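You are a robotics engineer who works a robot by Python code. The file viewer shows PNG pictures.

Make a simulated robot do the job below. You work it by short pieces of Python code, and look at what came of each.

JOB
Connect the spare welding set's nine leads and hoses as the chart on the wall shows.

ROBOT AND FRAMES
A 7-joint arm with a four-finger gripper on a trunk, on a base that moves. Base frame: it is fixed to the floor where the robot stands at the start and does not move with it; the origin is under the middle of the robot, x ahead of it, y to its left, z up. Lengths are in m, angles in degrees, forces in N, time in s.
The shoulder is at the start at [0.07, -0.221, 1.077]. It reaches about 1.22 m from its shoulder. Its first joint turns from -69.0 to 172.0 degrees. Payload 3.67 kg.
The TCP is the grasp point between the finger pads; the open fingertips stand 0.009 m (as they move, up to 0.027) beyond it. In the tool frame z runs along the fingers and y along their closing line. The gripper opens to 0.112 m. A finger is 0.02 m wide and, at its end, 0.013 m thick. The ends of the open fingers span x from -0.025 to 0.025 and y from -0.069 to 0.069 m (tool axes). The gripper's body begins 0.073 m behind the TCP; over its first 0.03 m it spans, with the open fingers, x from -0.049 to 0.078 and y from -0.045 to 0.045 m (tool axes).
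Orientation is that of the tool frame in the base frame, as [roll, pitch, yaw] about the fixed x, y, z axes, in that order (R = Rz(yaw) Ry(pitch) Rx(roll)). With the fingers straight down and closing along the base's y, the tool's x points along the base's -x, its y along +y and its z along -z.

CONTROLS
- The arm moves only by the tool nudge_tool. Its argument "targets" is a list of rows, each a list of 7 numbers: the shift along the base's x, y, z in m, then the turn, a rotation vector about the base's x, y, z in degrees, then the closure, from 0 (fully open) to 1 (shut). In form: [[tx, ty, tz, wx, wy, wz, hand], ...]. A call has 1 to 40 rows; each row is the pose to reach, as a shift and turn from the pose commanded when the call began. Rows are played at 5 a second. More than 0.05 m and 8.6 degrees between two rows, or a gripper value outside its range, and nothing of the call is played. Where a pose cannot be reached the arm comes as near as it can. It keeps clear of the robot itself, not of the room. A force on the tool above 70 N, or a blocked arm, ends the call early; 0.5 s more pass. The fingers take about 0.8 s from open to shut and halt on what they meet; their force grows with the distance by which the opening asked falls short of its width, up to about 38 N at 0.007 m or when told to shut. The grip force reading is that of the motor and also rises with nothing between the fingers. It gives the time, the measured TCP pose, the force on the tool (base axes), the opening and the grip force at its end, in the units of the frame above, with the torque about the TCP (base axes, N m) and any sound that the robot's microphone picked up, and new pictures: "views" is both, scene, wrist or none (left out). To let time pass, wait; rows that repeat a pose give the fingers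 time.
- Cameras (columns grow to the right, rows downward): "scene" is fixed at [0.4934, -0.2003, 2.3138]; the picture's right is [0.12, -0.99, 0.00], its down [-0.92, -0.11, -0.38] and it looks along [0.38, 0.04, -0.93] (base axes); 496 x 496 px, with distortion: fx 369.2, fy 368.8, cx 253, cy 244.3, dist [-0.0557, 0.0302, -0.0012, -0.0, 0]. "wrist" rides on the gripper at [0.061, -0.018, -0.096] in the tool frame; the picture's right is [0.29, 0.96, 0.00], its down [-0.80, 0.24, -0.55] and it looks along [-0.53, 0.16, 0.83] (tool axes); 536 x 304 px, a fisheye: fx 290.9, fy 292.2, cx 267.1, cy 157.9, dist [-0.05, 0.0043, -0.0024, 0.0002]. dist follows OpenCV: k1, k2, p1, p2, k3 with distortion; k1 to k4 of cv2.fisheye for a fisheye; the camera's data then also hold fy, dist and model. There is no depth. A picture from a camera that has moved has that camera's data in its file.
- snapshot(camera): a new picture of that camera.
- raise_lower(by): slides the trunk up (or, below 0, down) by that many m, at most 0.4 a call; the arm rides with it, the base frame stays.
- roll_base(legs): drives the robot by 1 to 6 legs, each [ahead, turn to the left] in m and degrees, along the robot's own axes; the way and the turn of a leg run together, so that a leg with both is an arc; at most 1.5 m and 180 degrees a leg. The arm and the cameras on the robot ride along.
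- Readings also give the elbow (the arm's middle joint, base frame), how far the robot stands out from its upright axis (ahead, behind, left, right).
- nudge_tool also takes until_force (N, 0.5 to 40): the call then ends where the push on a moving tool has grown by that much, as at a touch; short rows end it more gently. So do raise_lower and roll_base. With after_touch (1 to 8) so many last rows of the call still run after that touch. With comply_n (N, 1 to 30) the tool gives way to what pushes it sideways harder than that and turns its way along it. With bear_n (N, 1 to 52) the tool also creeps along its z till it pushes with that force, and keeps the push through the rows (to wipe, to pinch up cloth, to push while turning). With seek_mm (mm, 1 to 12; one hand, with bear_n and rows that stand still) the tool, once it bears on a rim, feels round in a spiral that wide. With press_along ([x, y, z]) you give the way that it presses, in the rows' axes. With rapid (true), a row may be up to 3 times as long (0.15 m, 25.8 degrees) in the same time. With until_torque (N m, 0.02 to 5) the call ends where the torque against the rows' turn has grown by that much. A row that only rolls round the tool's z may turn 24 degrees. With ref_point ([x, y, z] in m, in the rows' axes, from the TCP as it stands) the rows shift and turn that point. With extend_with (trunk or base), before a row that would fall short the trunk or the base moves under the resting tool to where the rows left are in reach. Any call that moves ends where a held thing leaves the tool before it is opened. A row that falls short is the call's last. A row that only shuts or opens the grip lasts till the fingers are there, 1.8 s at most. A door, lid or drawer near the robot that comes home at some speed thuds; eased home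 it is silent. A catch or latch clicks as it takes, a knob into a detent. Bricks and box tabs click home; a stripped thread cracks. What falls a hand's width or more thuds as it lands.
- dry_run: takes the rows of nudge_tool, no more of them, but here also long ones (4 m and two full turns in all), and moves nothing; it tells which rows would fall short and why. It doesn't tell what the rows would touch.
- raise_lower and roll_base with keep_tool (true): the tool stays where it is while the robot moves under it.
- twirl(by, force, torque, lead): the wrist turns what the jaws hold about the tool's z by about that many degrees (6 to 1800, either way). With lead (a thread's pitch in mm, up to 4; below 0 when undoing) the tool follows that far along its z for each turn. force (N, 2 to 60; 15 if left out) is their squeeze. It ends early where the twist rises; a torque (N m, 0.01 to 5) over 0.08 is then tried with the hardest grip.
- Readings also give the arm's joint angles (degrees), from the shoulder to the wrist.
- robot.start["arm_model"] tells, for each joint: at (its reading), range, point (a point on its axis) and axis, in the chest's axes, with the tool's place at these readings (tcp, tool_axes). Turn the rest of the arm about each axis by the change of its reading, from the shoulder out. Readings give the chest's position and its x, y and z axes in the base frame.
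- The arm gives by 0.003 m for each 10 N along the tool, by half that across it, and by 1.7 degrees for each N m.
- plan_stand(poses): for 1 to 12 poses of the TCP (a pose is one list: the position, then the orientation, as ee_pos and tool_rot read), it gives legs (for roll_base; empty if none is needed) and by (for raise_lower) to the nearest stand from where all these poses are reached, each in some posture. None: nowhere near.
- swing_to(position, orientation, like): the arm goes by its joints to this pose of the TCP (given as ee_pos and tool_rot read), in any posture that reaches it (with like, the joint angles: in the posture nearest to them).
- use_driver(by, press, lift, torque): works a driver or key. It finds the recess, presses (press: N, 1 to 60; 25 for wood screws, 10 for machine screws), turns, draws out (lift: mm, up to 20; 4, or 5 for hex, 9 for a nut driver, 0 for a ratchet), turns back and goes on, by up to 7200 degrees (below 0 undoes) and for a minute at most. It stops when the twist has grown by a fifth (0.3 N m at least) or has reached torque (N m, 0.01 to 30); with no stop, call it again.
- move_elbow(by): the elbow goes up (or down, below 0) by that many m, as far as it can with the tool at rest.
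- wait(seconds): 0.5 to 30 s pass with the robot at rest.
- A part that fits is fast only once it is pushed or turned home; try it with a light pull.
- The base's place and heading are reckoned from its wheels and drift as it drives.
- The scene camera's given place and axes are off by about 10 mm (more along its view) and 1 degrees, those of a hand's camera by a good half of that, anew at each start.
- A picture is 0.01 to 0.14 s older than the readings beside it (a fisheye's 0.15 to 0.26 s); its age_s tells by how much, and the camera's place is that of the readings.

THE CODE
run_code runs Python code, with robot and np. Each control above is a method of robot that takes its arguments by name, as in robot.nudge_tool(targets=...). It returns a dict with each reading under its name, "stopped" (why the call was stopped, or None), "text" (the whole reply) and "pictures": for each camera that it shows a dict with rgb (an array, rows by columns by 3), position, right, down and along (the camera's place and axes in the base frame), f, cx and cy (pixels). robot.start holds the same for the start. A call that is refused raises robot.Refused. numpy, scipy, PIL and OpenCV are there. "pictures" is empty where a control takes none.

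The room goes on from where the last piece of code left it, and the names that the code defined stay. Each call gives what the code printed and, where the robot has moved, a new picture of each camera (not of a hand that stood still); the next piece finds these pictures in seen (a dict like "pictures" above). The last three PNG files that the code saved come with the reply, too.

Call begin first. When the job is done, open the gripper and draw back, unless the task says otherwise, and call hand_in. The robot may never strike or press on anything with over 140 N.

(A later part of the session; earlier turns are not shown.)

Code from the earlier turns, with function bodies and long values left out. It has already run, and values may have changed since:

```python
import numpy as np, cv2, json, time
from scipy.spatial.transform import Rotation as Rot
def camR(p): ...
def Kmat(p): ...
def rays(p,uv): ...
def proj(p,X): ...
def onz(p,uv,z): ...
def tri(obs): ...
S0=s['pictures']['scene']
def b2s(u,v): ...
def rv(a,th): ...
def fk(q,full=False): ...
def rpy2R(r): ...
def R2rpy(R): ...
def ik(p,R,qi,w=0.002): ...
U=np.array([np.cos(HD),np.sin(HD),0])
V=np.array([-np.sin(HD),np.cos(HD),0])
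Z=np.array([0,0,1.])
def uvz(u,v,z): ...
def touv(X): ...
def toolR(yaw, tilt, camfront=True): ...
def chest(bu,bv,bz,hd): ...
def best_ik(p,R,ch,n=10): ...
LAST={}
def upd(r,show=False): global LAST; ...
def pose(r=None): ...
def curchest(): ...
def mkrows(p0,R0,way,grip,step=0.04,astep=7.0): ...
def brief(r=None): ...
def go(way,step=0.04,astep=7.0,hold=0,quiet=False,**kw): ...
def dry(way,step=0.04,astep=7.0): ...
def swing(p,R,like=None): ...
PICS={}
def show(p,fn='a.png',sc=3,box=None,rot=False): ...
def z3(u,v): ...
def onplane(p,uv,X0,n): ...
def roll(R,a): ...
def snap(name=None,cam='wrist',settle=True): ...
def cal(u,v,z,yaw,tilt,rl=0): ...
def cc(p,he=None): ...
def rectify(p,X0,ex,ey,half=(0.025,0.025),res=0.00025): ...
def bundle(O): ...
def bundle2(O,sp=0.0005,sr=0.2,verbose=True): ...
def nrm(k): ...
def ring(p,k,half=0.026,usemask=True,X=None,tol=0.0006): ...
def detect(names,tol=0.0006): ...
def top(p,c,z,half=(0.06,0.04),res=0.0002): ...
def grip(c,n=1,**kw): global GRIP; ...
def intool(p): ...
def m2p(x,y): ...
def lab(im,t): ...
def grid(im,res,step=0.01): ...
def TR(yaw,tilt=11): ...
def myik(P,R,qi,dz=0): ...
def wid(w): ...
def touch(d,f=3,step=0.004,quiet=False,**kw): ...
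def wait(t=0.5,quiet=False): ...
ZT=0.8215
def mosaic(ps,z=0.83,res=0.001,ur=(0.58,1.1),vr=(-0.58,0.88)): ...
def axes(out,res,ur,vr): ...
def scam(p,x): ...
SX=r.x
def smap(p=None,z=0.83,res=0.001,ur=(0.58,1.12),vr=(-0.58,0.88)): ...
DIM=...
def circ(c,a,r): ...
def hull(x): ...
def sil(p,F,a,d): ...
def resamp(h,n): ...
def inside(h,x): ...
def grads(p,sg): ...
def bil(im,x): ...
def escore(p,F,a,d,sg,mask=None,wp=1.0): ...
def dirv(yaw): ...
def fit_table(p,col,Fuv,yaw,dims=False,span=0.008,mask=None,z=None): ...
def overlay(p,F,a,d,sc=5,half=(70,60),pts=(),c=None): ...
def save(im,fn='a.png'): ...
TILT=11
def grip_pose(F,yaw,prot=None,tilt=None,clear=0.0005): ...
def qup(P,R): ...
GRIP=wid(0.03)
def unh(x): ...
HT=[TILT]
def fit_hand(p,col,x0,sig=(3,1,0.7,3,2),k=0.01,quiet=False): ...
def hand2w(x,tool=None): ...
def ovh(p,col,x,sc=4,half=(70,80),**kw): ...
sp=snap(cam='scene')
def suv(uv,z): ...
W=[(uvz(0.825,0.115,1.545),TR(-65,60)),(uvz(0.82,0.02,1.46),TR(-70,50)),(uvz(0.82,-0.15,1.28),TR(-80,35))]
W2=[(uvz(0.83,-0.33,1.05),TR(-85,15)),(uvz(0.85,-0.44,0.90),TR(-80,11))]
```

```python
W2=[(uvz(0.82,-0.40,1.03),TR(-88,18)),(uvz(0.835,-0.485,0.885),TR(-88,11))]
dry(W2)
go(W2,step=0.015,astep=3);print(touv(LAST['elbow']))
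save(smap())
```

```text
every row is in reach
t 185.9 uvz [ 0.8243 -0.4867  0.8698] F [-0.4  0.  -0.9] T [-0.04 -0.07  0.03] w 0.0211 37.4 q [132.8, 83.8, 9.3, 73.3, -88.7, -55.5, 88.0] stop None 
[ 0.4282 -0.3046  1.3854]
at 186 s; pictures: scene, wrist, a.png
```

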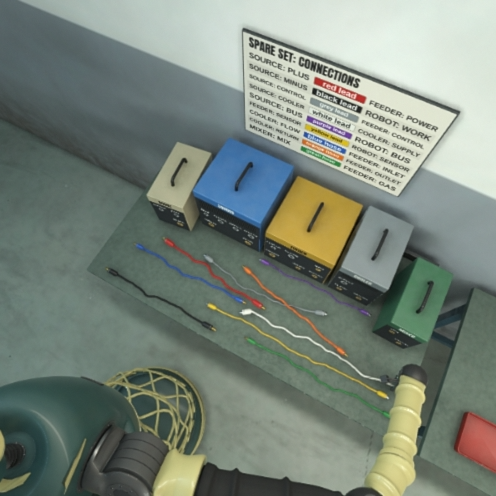

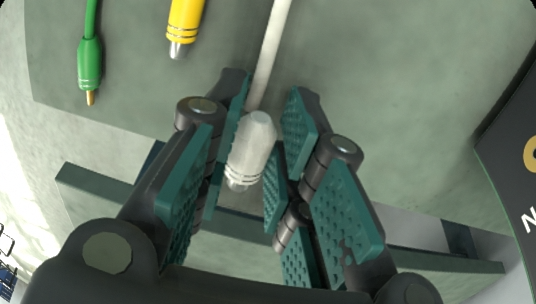

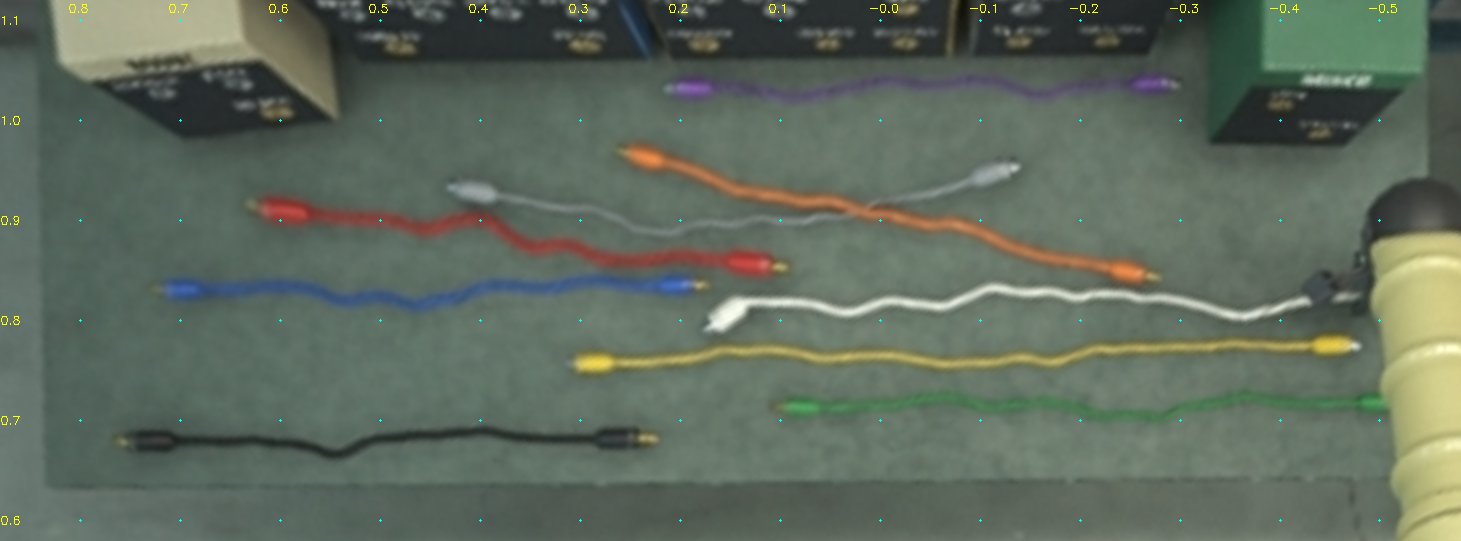

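```python
SETTLED=[False]
def upd(r,show=False):
    global LAST
    LAST=r;SETTLED[0]=False
    if show: print(r['text'])
    return r
def wait(t=0.5,quiet=False):
    for i in range(6):
        p0=pose()[0];r=upd(robot.wait(seconds=t));t=0.5
        if np.linalg.norm(pose()[0]-p0)<0.002: break
    SETTLED[0]=True
    if not quiet: brief()
    return r
def settle():
    if not SETTLED[0]: wait(0.5,True)
def go(way,step=0.03,astep=6.0,hold=1,quiet=False,**kw):
    if isinstance(way,tuple): way=[way]
    settle()
    p0,R0=pose(); way=[(np.array(p,float),R0 if R is None else R) for p,R in way]
    rows=mkrows(p0,R0,way,GRIP,step,astep); rows+= [rows[-1]]*hold
    assert len(rows)<=40,len(rows)
    r=upd(robot.nudge_tool(targets=rows,**kw));st=r['stopped']
    if st: print('STOPPED',st)
    ex=[k for k in r if 'sound' in k or 'heard' in k]
    if ex: print([(k,r[k]) for k in ex])
    settle()
    if not quiet or st: brief()
    return r
def snap(name=None,cam='wrist',settle_=True):
    if settle_: settle()
    r=robot.snapshot(camera=cam); p=r['pictures'][cam]; p['tool']=pose(); p['w']=LAST['grip_width']
    if name: PICS[name]=p
    return p
def release(w,up=0.06):
    grip(wid(w),2);go((pose()[0]+Z*up,None),step=0.015)
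go((uvz(0.85,-0.47,0.862),TR(-85,11)),step=0.01)
touch(-Z*0.014,3,0.002)
release(0.036,0.1)
save(smap())
```

```text
t 190.9 uvz [ 0.847  -0.4721  0.8601] F [ 0.8 -0.7 -0.1] T [-0.   -0.04  0.  ] w 0.0211 38.2 q [127.9, 72.3, -1.5, 72.9, -73.3, -41.7, 85.6] stop None 
t 192.5 uvz [ 0.8482 -0.4668  0.8555] F [-1.1  0.3 -0.4] T [ 0.02 -0.   -0.01] w 0.0211 37.9 q [126.6, 69.5, -4.6, 72.8, -68.2, -38.0, 84.2] stop stopped in row 5: the force on the tool changed by as much as was asked; the commanded pose now lies on the row's line, as far along as the tool got 
t 197.9 uvz [ 0.8445 -0.4718  0.9521] F [-0.3 -0.6  0. ] T [0.01 0.01 0.01] w 0.0354 0.0 q [149.4, 70.0, -17.2, 78.0, -72.9, -46.8, 84.9] stop None
at 198 s; pictures: scene, wrist, a.png
```

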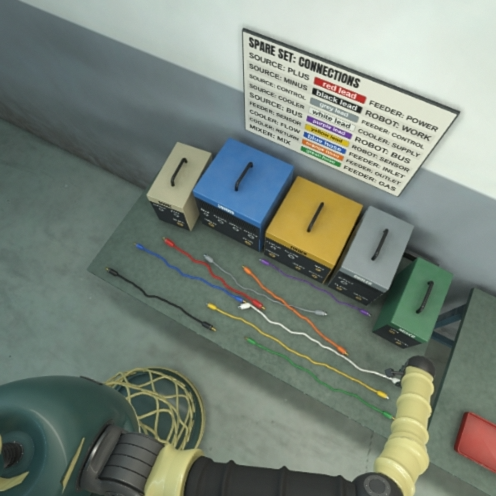

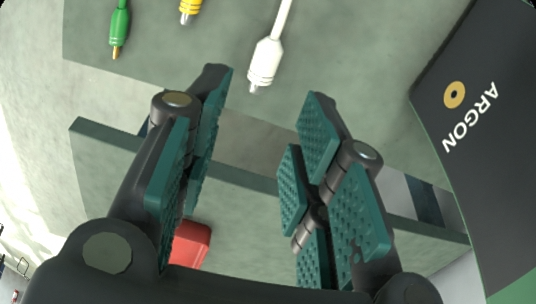

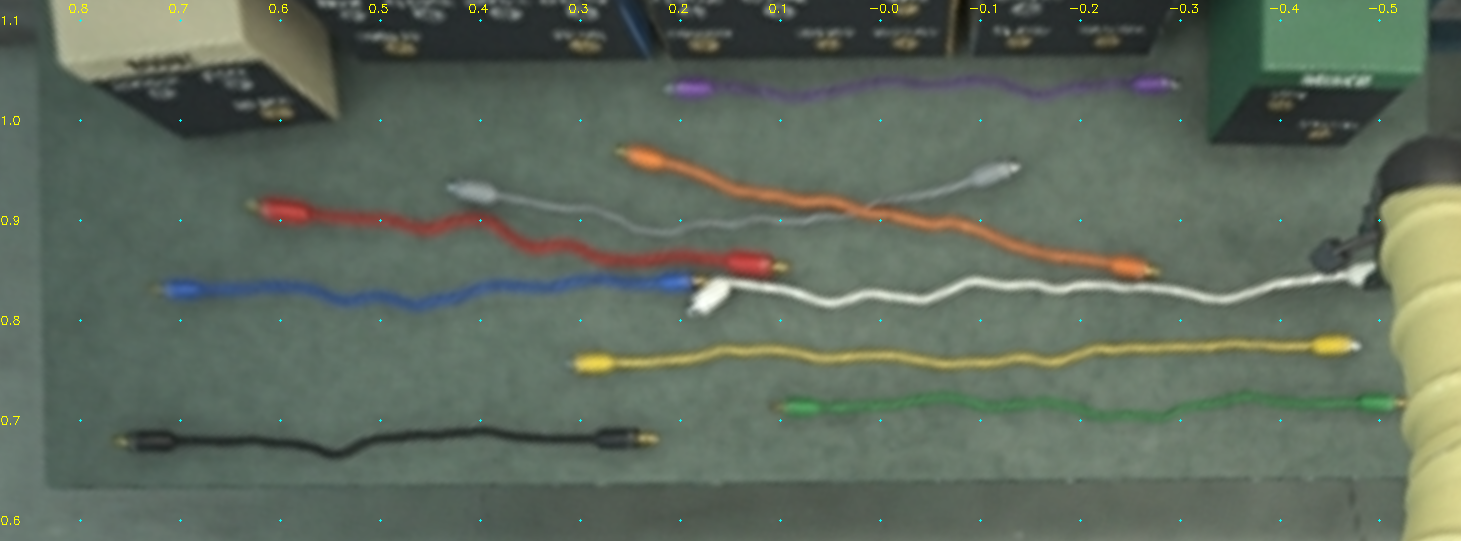

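```python
def lean(R,axis,deg): return Rot.from_rotvec(axis*np.radians(deg)).as_matrix()@R
Rp=lean(TR(90,3),V,-16);print(touv(Rp[:,2]))
go((uvz(0.8,-0.4,1.15),TR(-60,5)))
Ph=uvz(0.88,0.17,1.15);q,e=qup(Ph,Rp);print(q,e,qup(uvz(1.03,0.17,0.85),Rp))
swing(Ph,Rp,q)
def leanpose(F,R,prot=0.006,depth=0.0185):
    return F+R[:,0]*(0.025+prot)-R[:,2]*depth
Fp=uvz(1.031,0.204,ZT+0.0082)
P=leanpose(Fp,Rp);print(touv(P))
GRIP=wid(0.03)
go([(P-Rp[:,2]*0.15-U*0.02,Rp),(P-Rp[:,2]*0.05-U*0.006,Rp)])
p=snap();F,yw,d=fit_table(p,'pur',(1.031,0.204),90,dims=True)
save(overlay(p,F,dirv(yw),d))
```

```text
[ 0.2753  0.0523 -0.9599]
t 202.7 uvz [ 0.7998 -0.3987  1.1534] F [-0.   0.3 -0.4] T [0.06 0.03 0.01] w 0.0354 0.0 q [161.4, 45.8, -41.8, 89.6, -27.9, -41.9, 33.5] stop None 
[148.737   19.2056  -2.2817 121.688  -54.1277 -14.5448 -42.7832] 0.00010632607997810279 (array([108.1869,  25.9236,  12.4868,  88.8432, -79.5182, -14.1613, -26.4516]), np.float64(5.308602184237656e-05))
t 206.0 uvz [0.8805 0.1694 1.1501] F [ 0.5 -0.2  0.4] T [ 0.02 -0.03  0.01] w 0.0354 0.1 q [148.9, 21.4, -3.0, 121.1, -53.0, -15.2, -45.6] stop None 
[1.0264 0.1721 0.8459]
t 209.9 uvz [1.0076 0.1701 0.8939] F [-0.1 -0.3  0. ] T [ 0.03 -0.01  0.  ] w 0.0298 0.0 q [115.0, 18.9, 1.3, 95.0, -53.5, -5.1, -45.1] stop None 
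fit pur F [1.0334 0.2045 0.8297] yaw 89.9 score 4.01 [ 8.  27.6  9.   4.   4.5  3. ]
at 210 s; pictures: scene, wrist, a.png
```

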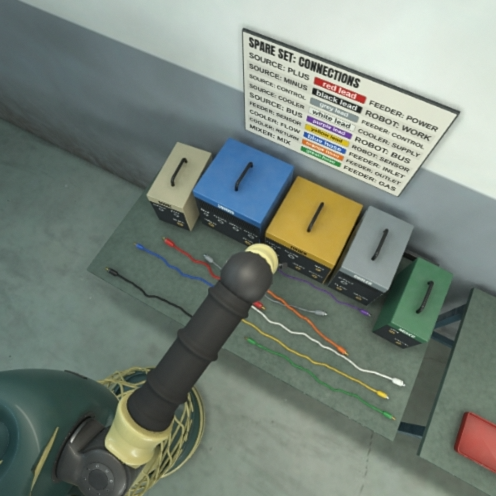

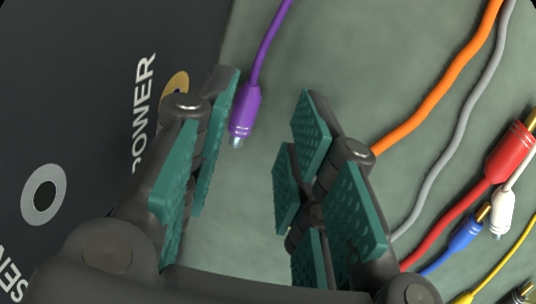

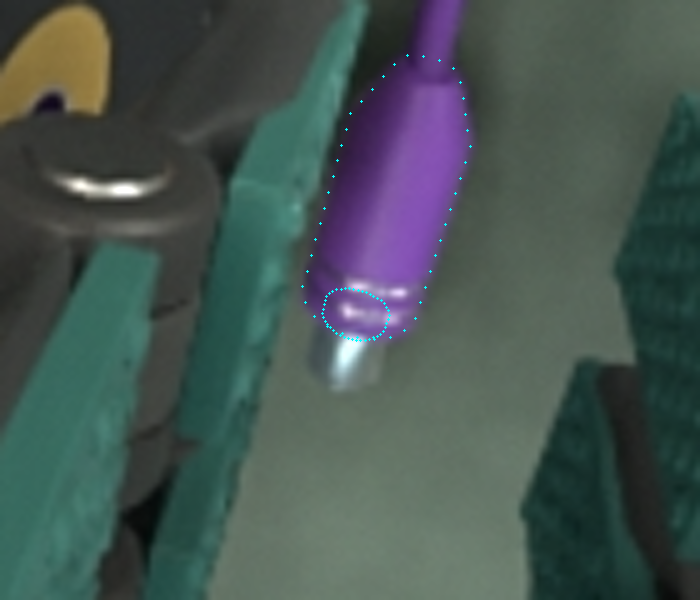

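```python
DIM['pur']=[.008,.0276,.009,.004,.0045,.011]
far=Rp[:,1]*np.sign(Rp[:,1]@U)
GRIP=wid(0.022)
P=leanpose(F,Rp,0.003,0.025)-far*0.003
go((P-Rp[:,2]*0.022,Rp),step=0.01)
go((P-Rp[:,2]*0.018,Rp),step=0.01)
p0=pose()[0];print(touv(p0-P),Rp.T@(p0-P))
touch(P+Rp[:,2]*0.005-p0,4,0.002);wait();print(Rp.T@(pose()[0]-P))
pa=snap()
show(pa,'a.png',4,(160,40,380,240))
```

```text
t 212.2 uvz [1.0158 0.1748 0.8741] F [-0.5 -0.3 -0.1] T [-0.01  0.04  0.  ] w 0.0215 0.1 q [112.2, 18.8, 2.4, 92.2, -53.4, -5.4, -45.3] stop None 
t 213.7 uvz [1.0203 0.1744 0.8669] F [-0.1 -0.3 -0.6] T [-0.01 -0.03  0.  ] w 0.0215 0.0 q [111.4, 20.1, 3.8, 91.1, -53.6, -6.4, -46.1] stop None 
[-0.0037 -0.0008  0.0154] [-0.     -0.0007 -0.0159]
t 216.2 uvz [1.0233 0.1744 0.8543] F [0.2 1.2 1.5] T [-0.03  0.02 -0.03] w 0.0215 0.1 q [109.6, 20.1, 4.3, 89.5, -53.5, -6.4, -46.3] stop stopped in row 10: the force on the tool changed by as much as was asked; the commanded pose now lies on the row's line, as far along as the tool got 
t 216.7 uvz [1.0233 0.1744 0.8543] F [-0.1  1.1  1.6] T [-0.03  0.01 -0.02] w 0.0215 0.0 q [109.6, 20.1, 4.3, 89.5, -53.5, -6.3, -46.3] stop None 
[ 0.0007 -0.0001 -0.003 ]
at 217 s; pictures: scene, wrist, a.png
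```

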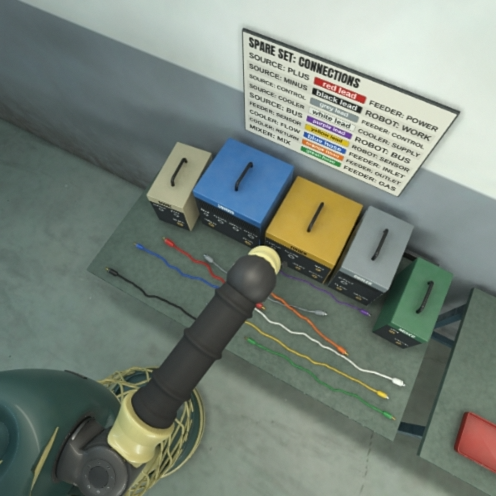

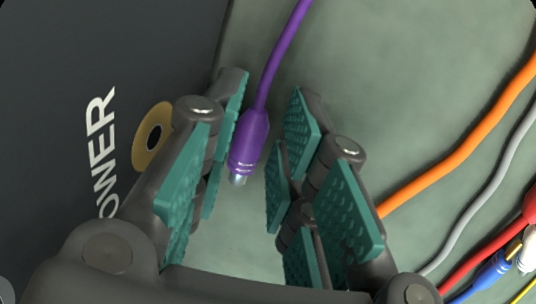

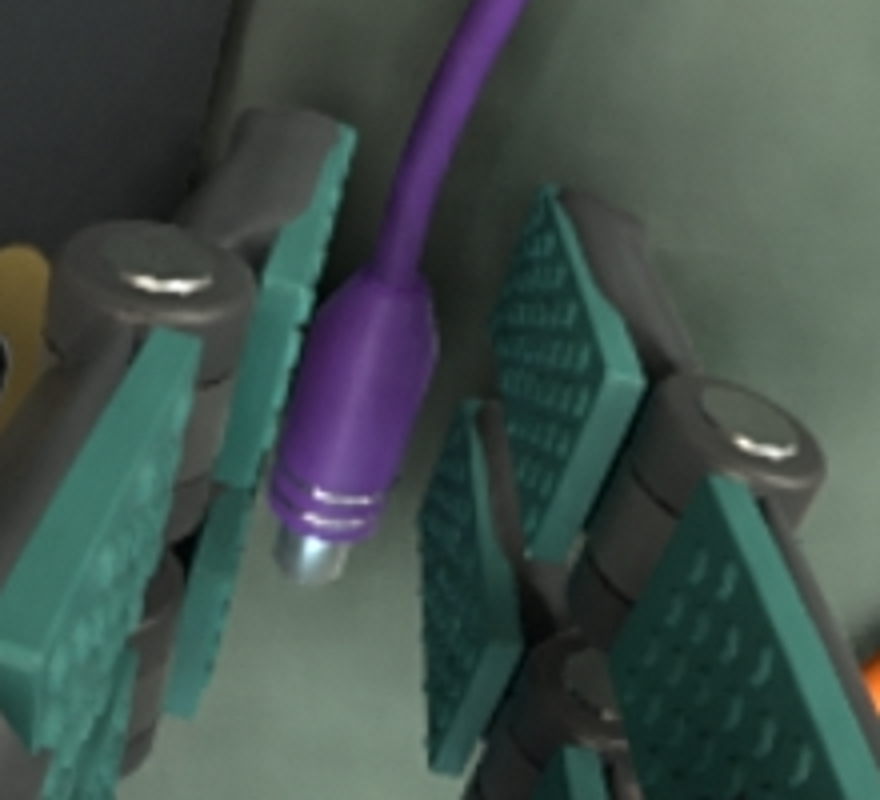

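```python
grip(wid(0.0135),2);brief()
go((pose()[0]-U*0.03+Z*0.001,None),step=0.006)
pb=snap()
grip(wid(0.03),2)
P,R=grip_pose(F-U*0.033,90,tilt=6)
go([(pose()[0]-Rp[:,2]*0.025,None),(P+Z*0.035-U*0.003,R)],step=0.012)
p=snap();F,yw,d=fit_table(p,'pur',(1.0,0.204),90)
save(np.hstack([overlay(pb,F,dirv(yw),d),overlay(p,F,dirv(yw),d)]))
```

```text
t 217.5 uvz [1.0236 0.174  0.8542] F [ 0.9 -0.1  0.5] T [-0.03 -0.06 -0.02] w 0.0154 6.2 q [109.6, 20.2, 4.4, 89.5, -53.6, -6.4, -46.3] stop None 
t 220.0 uvz [0.9945 0.1733 0.8545] F [-0.  -0.2 -0.8] T [ 0.04 -0.04 -0.02] w 0.0154 6.5 q [111.3, 16.6, -0.3, 94.3, -52.5, -1.0, -43.9] stop None 
t 223.7 uvz [0.9974 0.1712 0.8846] F [ 0.3  0.  -0.2] T [ 0.    0.   -0.03] w 0.0303 0.1 q [109.3, 32.1, 18.3, 86.3, -44.8, -31.8, -63.8] stop None 
fit pur F [1.0019 0.2038 0.8295] yaw 91.3 score 3.91
at 224 s; pictures: scene, wrist, a.png
```

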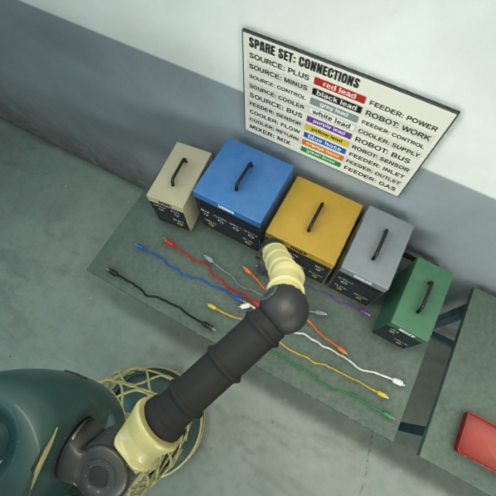

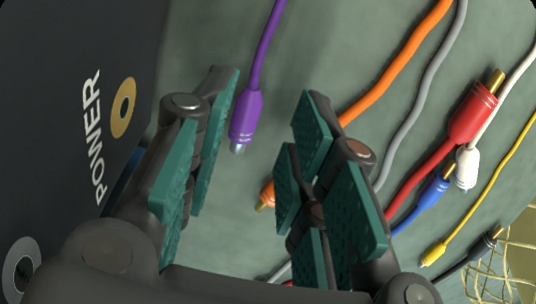

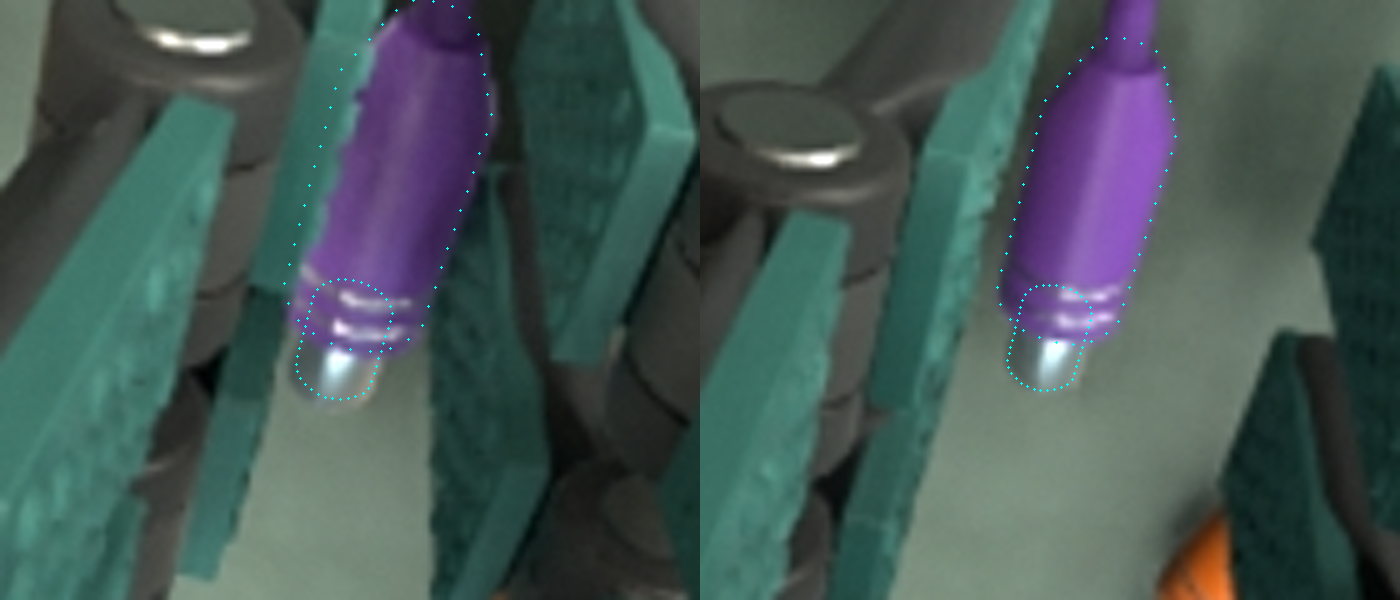

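```python
HOLD={}
def descend_grip(col,F,yw,prot=None,tilt=None,extra=0.010,lat=0.0):
    global GRIP
    tilt=TILT if tilt is None else tilt
    GRIP=wid(2*DIM[col][0]+extra)
    P,R=grip_pose(F,yw,prot,tilt);P=P+dirv(yw+90)*lat
    go((P+Z*0.022,R),step=0.012,quiet=True,until_force=6)
    p0=pose()[0]
    if np.linalg.norm((p0-P)[:2])>0.0012: go((P+Z*0.02,R),quiet=True);p0=pose()[0]
    d=P-p0;r=touch(d*(1+0.003/abs(d[2])),3,0.002,quiet=True);settle()
    e=pose()[0]-P;print('down err',(touv(e)*1000).round(1),'touched' if r['stopped'] else 'no touch')
    if e[2]>0.0035: print('TOO HIGH');return False
    pa=snap();F2,yw2,_=fit_table(pa,col,touv(F)[:2],yw,span=0.002)
    grip(1.0,3);pb=snap();brief()
    tp,tR=pb['tool'];HT[0]=tilt
    fdir=-tR[:,0]*np.cos(np.radians(tilt))+tR[:,2]*np.sin(np.radians(tilt))
    t_meas=np.degrees(np.arcsin(-tR[2,0]))
    x0=[((F2-pa['tool'][0])@fdir)*1000-15,0,(ZT+DIM[col][0]-tp[2])*1000,0,0]
    x=fit_hand(pb,col,x0,sig=(1.5,0.7,0.05,0.1,1.0));print('x0',np.round(x0,1),'tilt',round(t_meas,1))
    HOLD.update(col=col,x=x,x0=x0,pic=pb,pre=pa)
    return True
descend_grip('pur',F,yw)
go((pose()[0]+Z*0.05-U*0.03,None),step=0.015)
p=snap()
save(np.hstack([ovh(HOLD['pic'],'pur',HOLD['x']),ovh(p,'pur',HOLD['x'])]))
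```

```text
down err [-0.6 -0.5 -0.7] touched
fit pur F [1.002  0.2047 0.8295] yaw 91.3 score 3.57 
t 231.3 uvz [1.0023 0.1678 0.8534] F [ 0.3 -0.1  1.5] T [0.02 0.01 0.04] w 0.0156 37.8 q [103.8, 36.3, 24.0, 82.6, -43.2, -31.9, -70.4] stop None 
hand [ 22.73  -0.13 -23.91  -0.01   1.12] score 3.02
x0 [ 23.2   0.  -23.9   0.    0. ] tilt 11.0
t 233.3 uvz [0.9736 0.1664 0.9021] F [ 0.4 -0.3 -0.5] T [-0.01 -0.03  0.04] w 0.0156 37.7 q [111.5, 37.3, 19.8, 90.6, -44.6, -30.8, -67.2] stop None
at 233 s; pictures: scene, wrist, a.png
```

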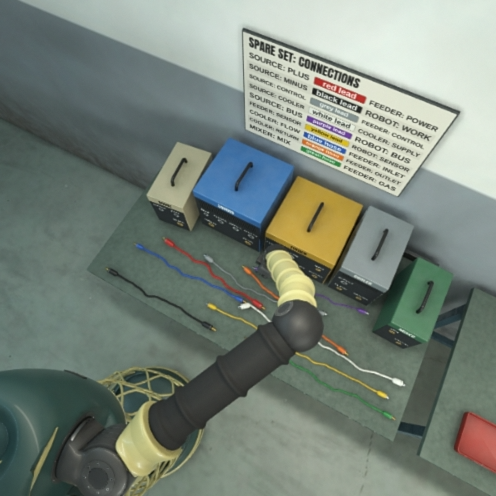

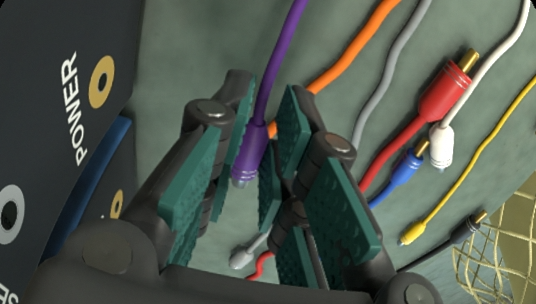

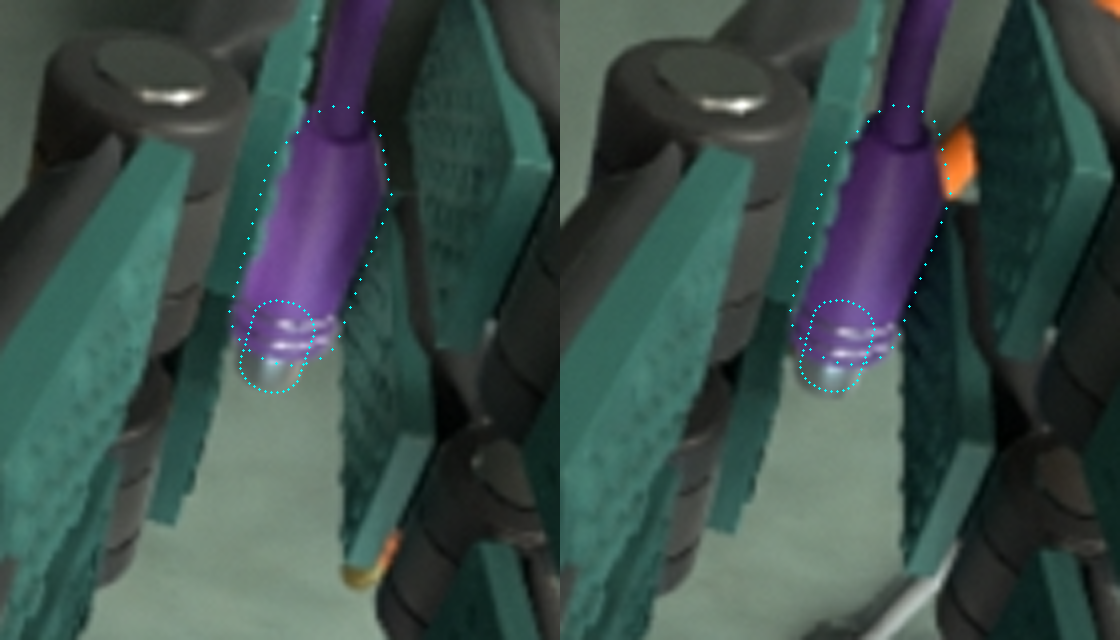

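```python
print(touv(HOLD['pre']['tool'][0]),touv(HOLD['pic']['tool'][0]))
go((uvz(0.997,0.166,0.862),None),step=0.015);touch(-Z*0.012,3,0.002);wait()
grip(wid(0.028),2);wait()
go((pose()[0]+Z*0.03,None),step=0.015)
p=snap();F,yw,d=fit_table(p,'pur',(0.997,0.204),90)
GRIP=wid(0.024);P,R=grip_pose(F,yw,0.012,8)
go((P+Z*0.02,R),step=0.012);p0=pose()[0];d=P-p0
r=touch(d*(1+0.003/abs(d[2])),3,0.002);wait();print(touv(P))
for w in (0.018,0.0135,0.0):
    r=grip(wid(w),2);brief();print(r['text'].split('chest axes')[1][80:]);wait()
p=snap();show(p,'a.png',4,(160,40,380,240))
```

```text
[1.002  0.1665 0.8506] [1.0023 0.1678 0.8534]
t 235.2 uvz [0.9957 0.1668 0.8609] F [-1.1 -0.3 -0.6] T [ 0.02 -0.02 -0.03] w 0.0156 37.4 q [105.4, 36.4, 22.8, 84.4, -43.1, -31.4, -69.9] stop None 
t 237.1 uvz [0.9953 0.1675 0.8513] F [-0.3  0.1 -0.7] T [-0.03  0.01  0.01] w 0.0156 37.6 q [104.5, 36.1, 23.0, 83.8, -43.0, -31.0, -70.2] stop stopped in row 6: the force on the tool changed by as much as was asked; the commanded pose now lies on the row's line, as far along as the tool got 
t 237.6 uvz [0.9953 0.1675 0.8513] F [ 0.2 -0.7 -0.8] T [-0.02  0.   -0.03] w 0.0156 37.6 q [104.5, 36.1, 23.0, 83.8, -43.0, -31.0, -70.2] stop None 
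t 238.9 uvz [0.9957 0.1671 0.8508] F [-0.8  0.2  0.5] T [ 0.02 -0.   -0.01] w 0.0282 0.0 q [104.4, 36.2, 23.1, 83.7, -42.9, -31.0, -70.3] stop None 
t 240.4 uvz [0.996  0.1668 0.8819] F [ 0.5 -0.4  0.4] T [-0.01 -0.    0.01] w 0.0282 0.0 q [107.8, 36.6, 22.0, 85.8, -42.9, -32.1, -69.6] stop None 
fit pur F [0.9961 0.2058 0.8295] yaw 90.7 score 3.92 
t 242.0 uvz [0.9968 0.1648 0.8699] F [0.7 0.3 0.2] T [ 0.02  0.03 -0.01] w 0.0246 0.0 q [107.2, 34.0, 20.2, 84.8, -43.5, -31.8, -67.3] stop None 
t 245.0 uvz [0.9967 0.1656 0.8507] F [-0.8  0.6  0.9] T [0.02 0.01 0.01] w 0.0246 0.0 q [105.1, 33.5, 20.6, 83.5, -43.2, -31.0, -67.7] stop stopped in row 12: the force on the tool changed by as much as was asked; the commanded pose now lies on the row's line, as far along as the tool got 
t 245.5 uvz [0.9967 0.1656 0.8506] F [0.5 1.4 0.4] T [0.   0.   0.04] w 0.0246 0.1 q [105.1, 33.5, 20.6, 83.6, -43.2, -30.9, -67.7] stop None 
[0.9966 0.166  0.8502]
t 246.2 uvz [0.9965 0.1659 0.8504] F [-0.5 -0.4  1. ] T [-0.01 -0.01  0.02] w 0.0186 0.1 q [105.1, 33.5, 20.6, 83.6, -43.2, -30.9, -67.6] stop None 

t 246.8 uvz [0.9965 0.1661 0.8504] F [ 0.  -0.1  0.5] T [-0.01 -0.   -0.02] w 0.0186 0.1 q [105.1, 33.5, 20.6, 83.6, -43.2, -30.9, -67.6] stop None 
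t 247.6 uvz [0.9968 0.1658 0.8506] F [-0.1 -0.2  0.3] T [-0.04  0.04 -0.01] w 0.016 10.8 q [105.1, 33.6, 20.7, 83.5, -43.2, -31.0, -67.8] stop None 

t 248.1 uvz [0.9968 0.1658 0.8506] F [-0.2  0.6  0.5] T [ 0.01 -0.01  0.02] w 0.016 11.3 q [105.1, 33.6, 20.7, 83.5, -43.2, -31.0, -67.8] stop None 
t 248.8 uvz [0.997  0.1656 0.8505] F [-0.3  1.   2.4] T [-0.02  0.    0.  ] w 0.016 37.9 q [105.0, 33.7, 20.8, 83.4, -43.1, -31.1, -67.9] stop None 

t 249.3 uvz [0.997  0.1656 0.8505] F [0.4 0.5 1.2] T [ 0.03  0.01 -0.05] w 0.016 37.7 q [105.0, 33.7, 20.8, 83.4, -43.1, -31.1, -67.9] stop None
at 249 s; pictures: scene, wrist, a.png
```

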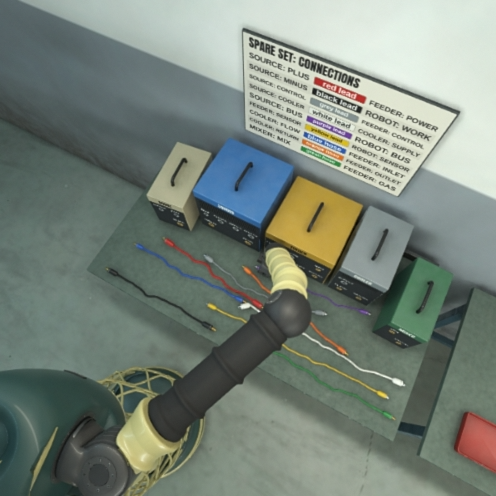

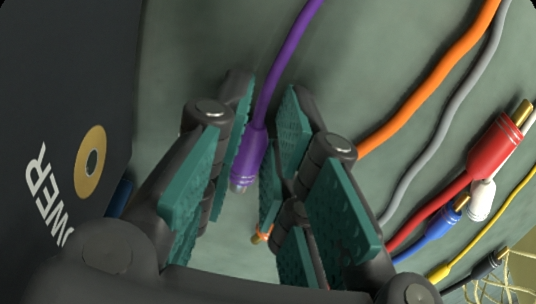

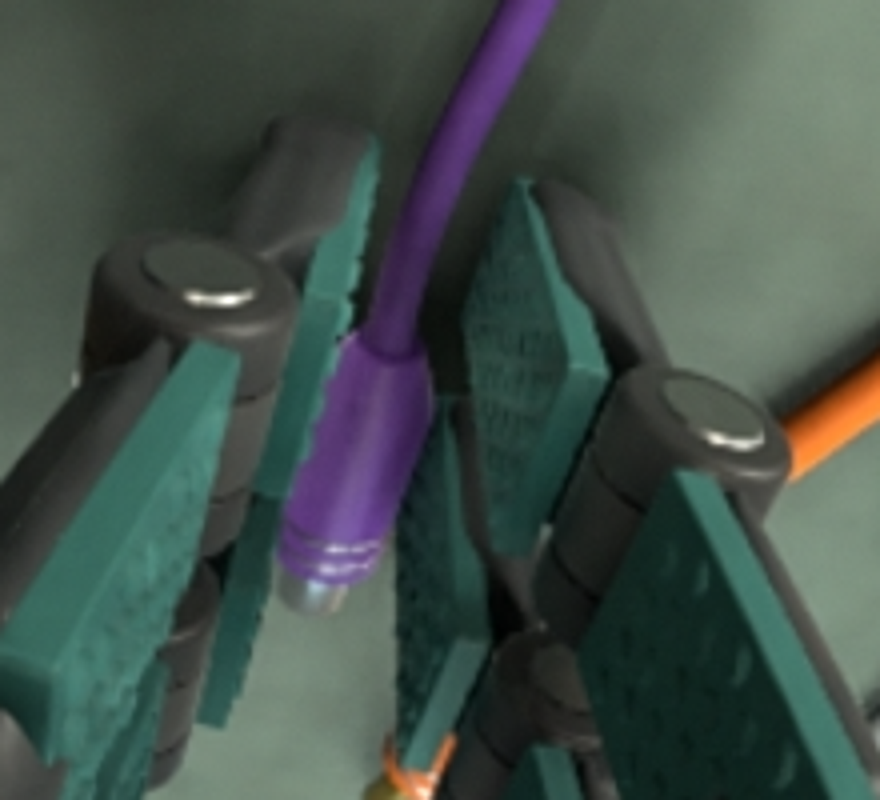

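```python
W=[(uvz(0.97,0.165,0.98),TR(90,15)),(uvz(0.94,0.08,1.15),TR(85,30)),(uvz(0.92,-0.01,1.27),TR(75,45)),(uvz(0.90,0.0,1.38),TR(70,55))]
W2=[(uvz(0.785,0.33,1.38),TR(70,55))]
W3=[(uvz(0.785,0.33,1.30),TR(75,50)),(uvz(0.78,0.5,1.17),TR(85,35)),(uvz(0.775,0.68,1.0),TR(90,18)),(uvz(0.775,0.76,0.88),TR(90,8))]
dry(W+W2);
go(W,step=0.02,astep=4)
go(W2,step=0.015);wait(1.5)
dry(W3)
sp=snap(cam='scene');show(sp,'a.png',4,(80,130,400,400))
```

```text
every row is in reach
t 257.9 uvz [ 0.9007 -0.0024  1.3774] F [-0.1  0.2 -0.6] T [-0.    0.01  0.  ] w 0.016 37.7 q [160.6, 89.3, 34.4, 101.8, -46.0, -66.9, -50.3] stop None 
t 264.3 uvz [0.7833 0.3334 1.3821] F [-0.   0.6 -0.1] T [-0.   -0.04 -0.01] w 0.016 37.7 q [148.1, 69.0, 44.0, 131.6, -61.6, -31.2, -10.7] stop None 
t 265.8 uvz [0.7834 0.3334 1.382 ] F [ 0.2 -0.2 -0.7] T [-0.01 -0.    0.  ] w 0.016 37.9 q [148.1, 69.0, 44.0, 131.6, -61.6, -31.2, -10.7] stop None 
every row is in reach
at 266 s; pictures: scene, wrist, a.png
```

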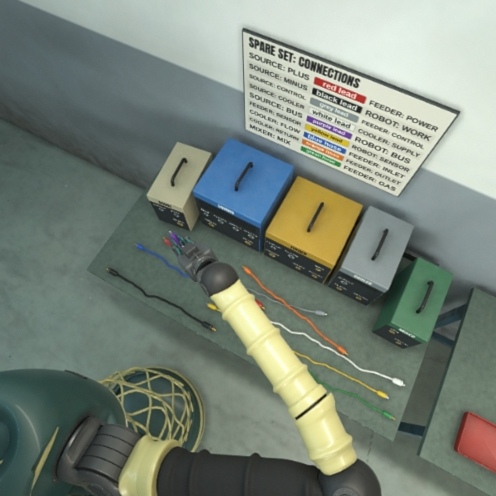

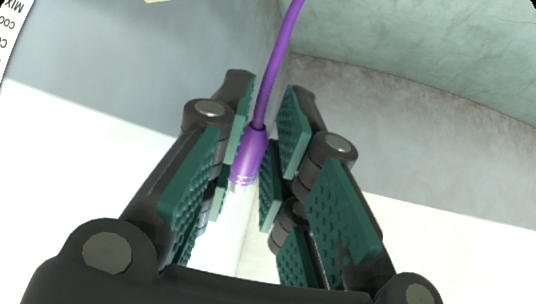

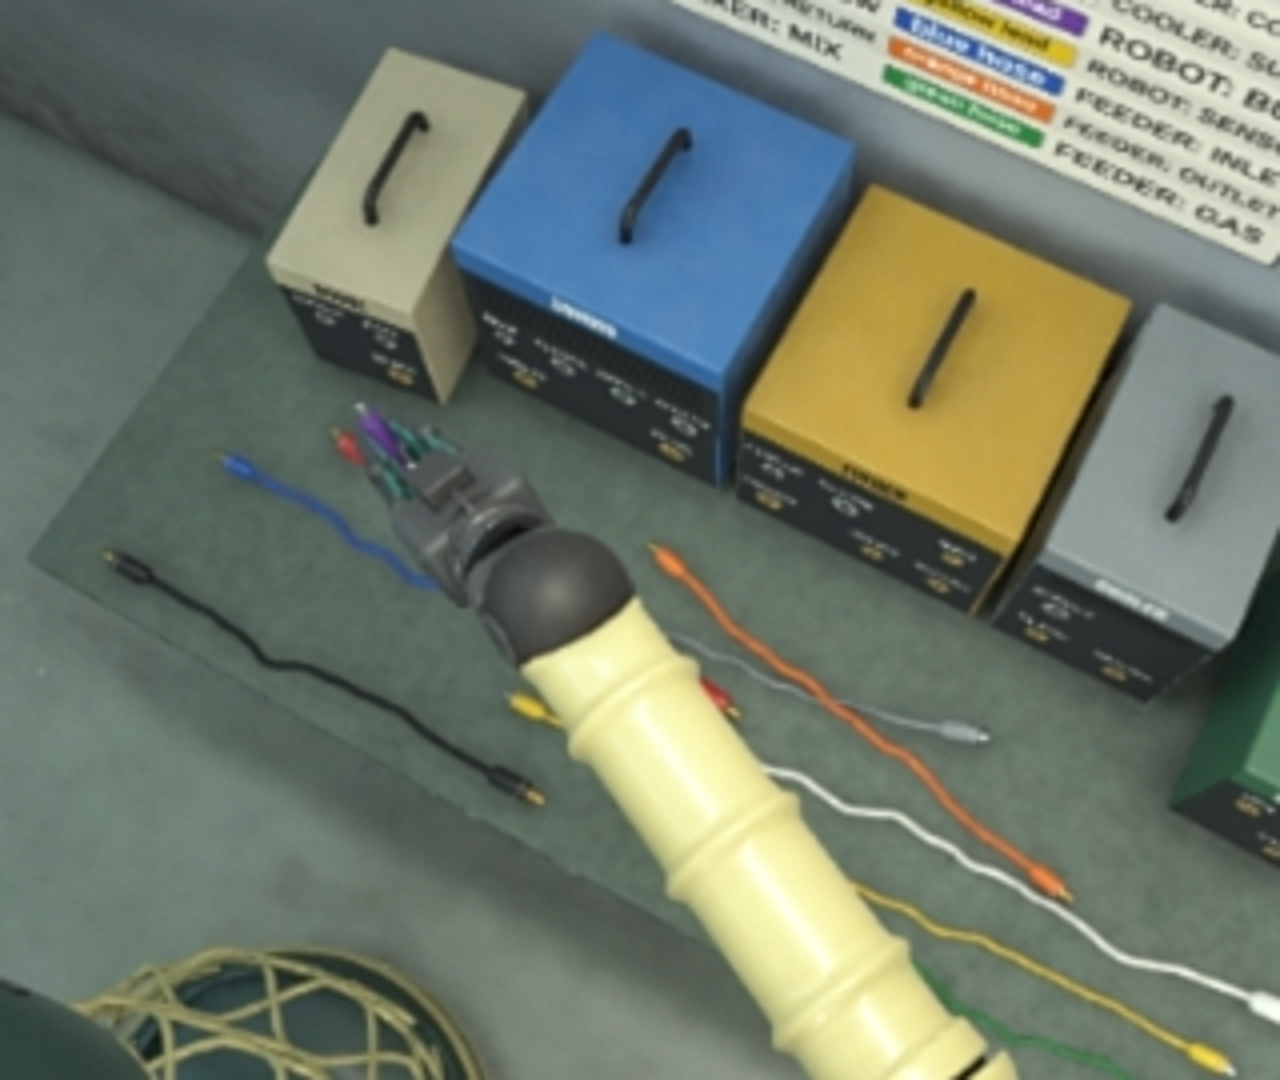

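```python
W3=[(uvz(0.79,0.29,1.345),TR(72,52)),(uvz(0.79,0.36,1.28),TR(78,48)),(uvz(0.785,0.53,1.16),TR(85,35))]
W4=[(uvz(0.78,0.69,1.0),TR(90,18)),(uvz(0.775,0.755,0.88),TR(90,8))]
go(W3,step=0.012,astep=3)
go(W4,step=0.012,astep=3)
save(smap())
```

```text
t 276.1 uvz [0.7855 0.5297 1.1594] F [-0.4  0.3 -0.9] T [-0.01  0.01 -0.02] w 0.016 36.9 q [127.6, 29.5, 40.9, 121.6, -67.3, -16.5, -6.9] stop None 
t 283.9 uvz [0.7738 0.7548 0.8806] F [-0.5 -0.7 -0.6] T [-0.   -0.02 -0.01] w 0.016 37.2 q [102.7, -10.9, 39.5, 84.8, -63.0, -33.2, -2.8] stop None
at 284 s; pictures: scene, wrist, a.png
```

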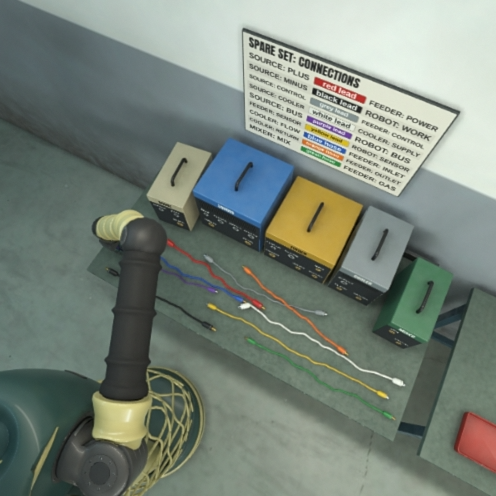

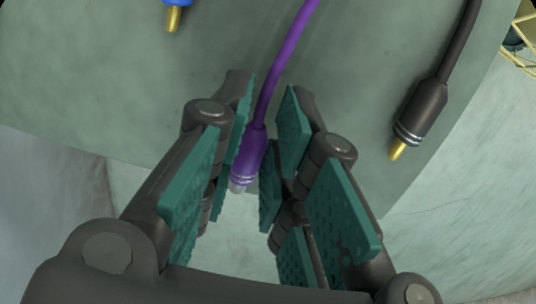

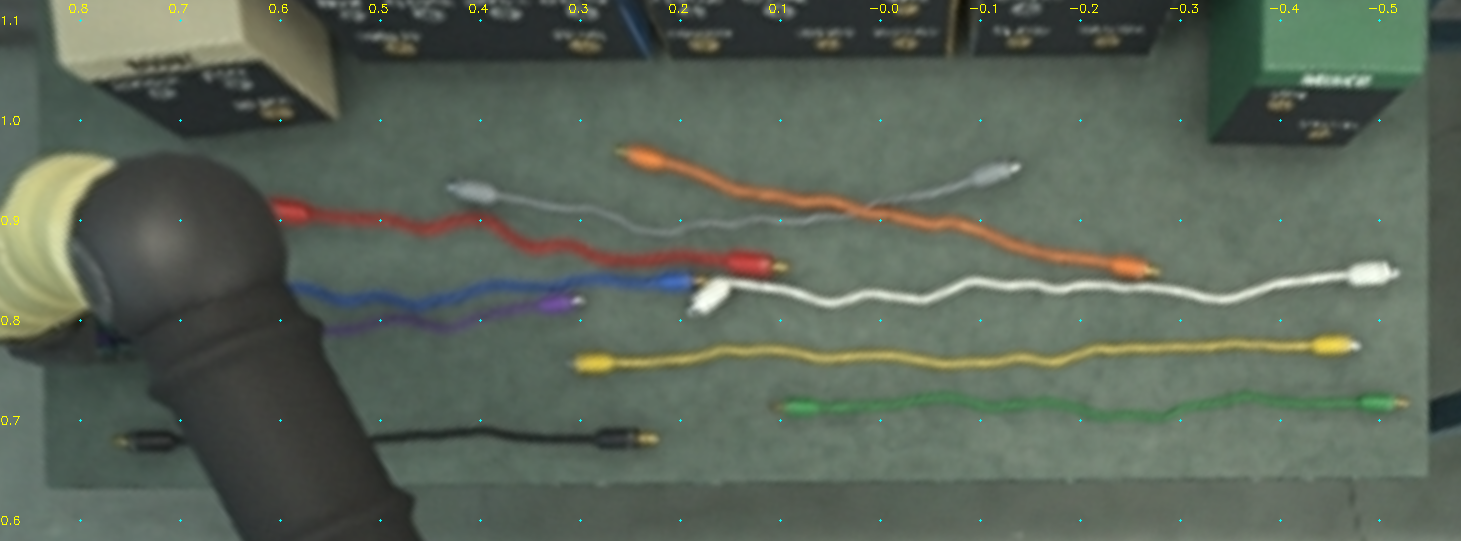

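```python
TILT=8;PROT=0.012
def descend_grip(col,F,yw,prot=None,tilt=None,extra=0.009,lat=0.0):
    global GRIP
    tilt=TILT if tilt is None else tilt;D=2*DIM[col][0]
    GRIP=wid(D+extra)
    P,R=grip_pose(F,yw,prot,tilt);P=P+dirv(yw+90)*lat
    go((P+Z*0.024,R),step=0.012,quiet=True,until_force=6)
    p0=pose()[0]
    if np.linalg.norm((p0-P)[:2])>0.0012: go((P+Z*0.021,R),quiet=True);p0=pose()[0]
    d=P-p0;r=touch(d*(1+0.003/abs(d[2])),3,0.002,quiet=True);settle()
    e=pose()[0]-P;print('down err',(touv(e)*1000).round(1),'touched' if r['stopped'] else 'no touch')
    if e[2]>0.003: print('TOO HIGH');return False
    pa=snap();F2,yw2,_=fit_table(pa,col,touv(F)[:2],yw,span=0.002)
    grip(wid(D+0.002),1);grip(wid(D-0.003),2);grip(1.0,2);pb=snap();brief()
    tp,tR=pb['tool'];t_meas=np.degrees(np.arcsin(-tR[2,0]));HT[0]=t_meas
    fdir=-tR[:,0]*np.cos(np.radians(t_meas))+tR[:,2]*np.sin(np.radians(t_meas))
    x0=[((F2-pa['tool'][0])@fdir)*1000-15,0,(ZT+DIM[col][0]-tp[2])*1000,0,0]
    x=fit_hand(pb,col,x0,sig=(1.0,0.5,0.02,0.05,0.7));print('x0',np.round(x0,1),'tilt',round(t_meas,1))
    HOLD.update(col=col,x=x,x0=x0,pic=pb,pre=pa,F=F2,yw=yw2)
    return True
def setdown(w):
    p0=pose()[0];go((np.array([p0[0],p0[1],0.86]),None),step=0.012,quiet=True,until_force=5);touch(-Z*0.013,3,0.002);release(w,0.08)
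def travel(P,R,zs=1.0,sw=False):
    # empty hand: up to zs, across, down
    p0,R0=pose();u0=touv(p0)[0];u1=touv(P)[0]
    a=p0.copy();a[2]=max(zs,p0[2]);b=P.copy();b[2]=max(zs,P[2])
    a=a-U*max(0,u0-0.88);b=b-U*max(0,u1-0.88)
    if sw:
        a[2]=max(a[2],1.15);b[2]=max(b[2],1.15);a=a-U*max(0,touv(a)[0]-0.8);b=b-U*max(0,touv(b)[0]-0.8)
        go((a,R0),step=0.04,quiet=True);q,e=qup(b,R);swing(b,R,q)
    else:
        go((a,R0),step=0.04,quiet=True);go((b,R),step=0.04,astep=7,quiet=True)
    go((P,R),step=0.03)
def hover(col,Fuv,yw,h=0.05,sw=False,dims=False,zs=0.98,span=0.008):
    global GRIP
    GRIP=wid(0.045)
    P,R=grip_pose(uvz(*Fuv,0.83),yw);travel(P+Z*h,R,zs,sw)
    p=snap();F,yw,d=fit_table(p,col,Fuv,yw,dims=dims,span=span);save(overlay(p,F,dirv(yw),d,4,(80,70)));return F,yw,d
setdown(0.03)
F,yw,d=hover('gry',(0.933,0.42),80,dims=True)
```

```text
t 287.6 uvz [0.7756 0.7558 0.8503] F [-0.   0.3  0.9] T [ 0.04 -0.   -0.02] w 0.016 37.1 q [99.6, -11.6, 38.4, 82.5, -64.5, -32.3, -2.6] stop stopped in row 7: the force on the tool changed by as much as was asked; the commanded pose now lies on the row's line, as far along as the tool got 
t 291.1 uvz [0.7755 0.7552 0.9301] F [ 0.6 -0.3 -0.2] T [-0.02  0.01 -0.01] w 0.03 0.0 q [106.2, -9.3, 41.9, 87.4, -61.8, -35.3, -3.0] stop None 
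t 299.3 uvz [0.9272 0.3803 0.8997] F [ 0.3  0.1 -0.1] T [-0.01 -0.04  0.01] w 0.0448 0.1 q [108.1, 23.0, 29.5, 96.4, -66.8, -29.8, -18.3] stop None 
fit gry F [0.933  0.4213 0.8315] yaw 78.6 score 3.08 [10.  30.3  8.   4.5  6.2 11.3]
at 299 s; pictures: scene, wrist, a.png
```

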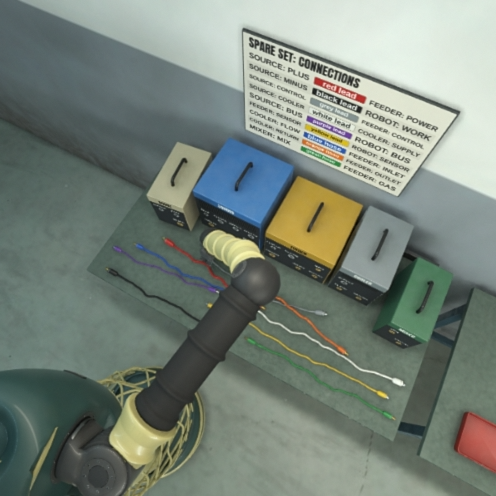

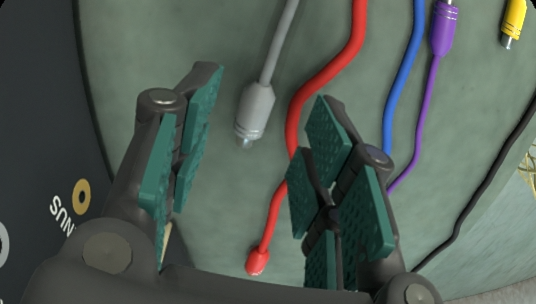

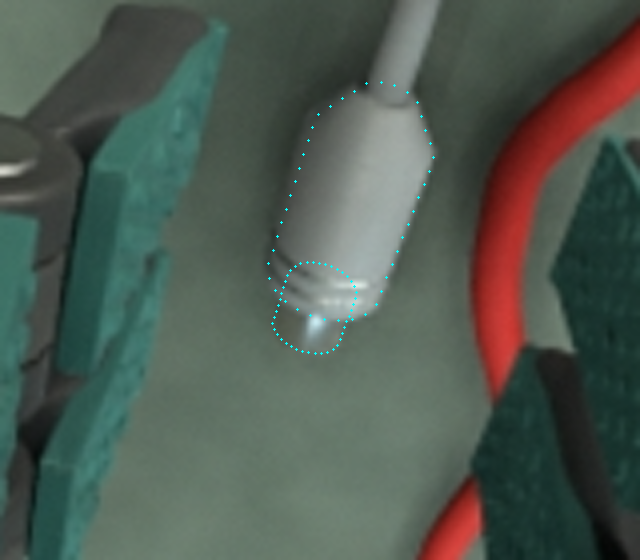

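```python
DIM['gry']=[.010,.0303,.008,.0045,.0062,.0116]
ok=descend_grip('gry',F,yw,prot=0.008,extra=0.005,lat=-0.001)
if ok:
    go([(uvz(0.92,0.40,0.89),TR(82,8)),(uvz(0.90,0.62,0.93),TR(90,10))],step=0.012)
save(smap())
```

```text
down err [-0.7 -0.2  3.3] touched
TOO HIGH
at 306 s; pictures: scene, wrist, a.png
```

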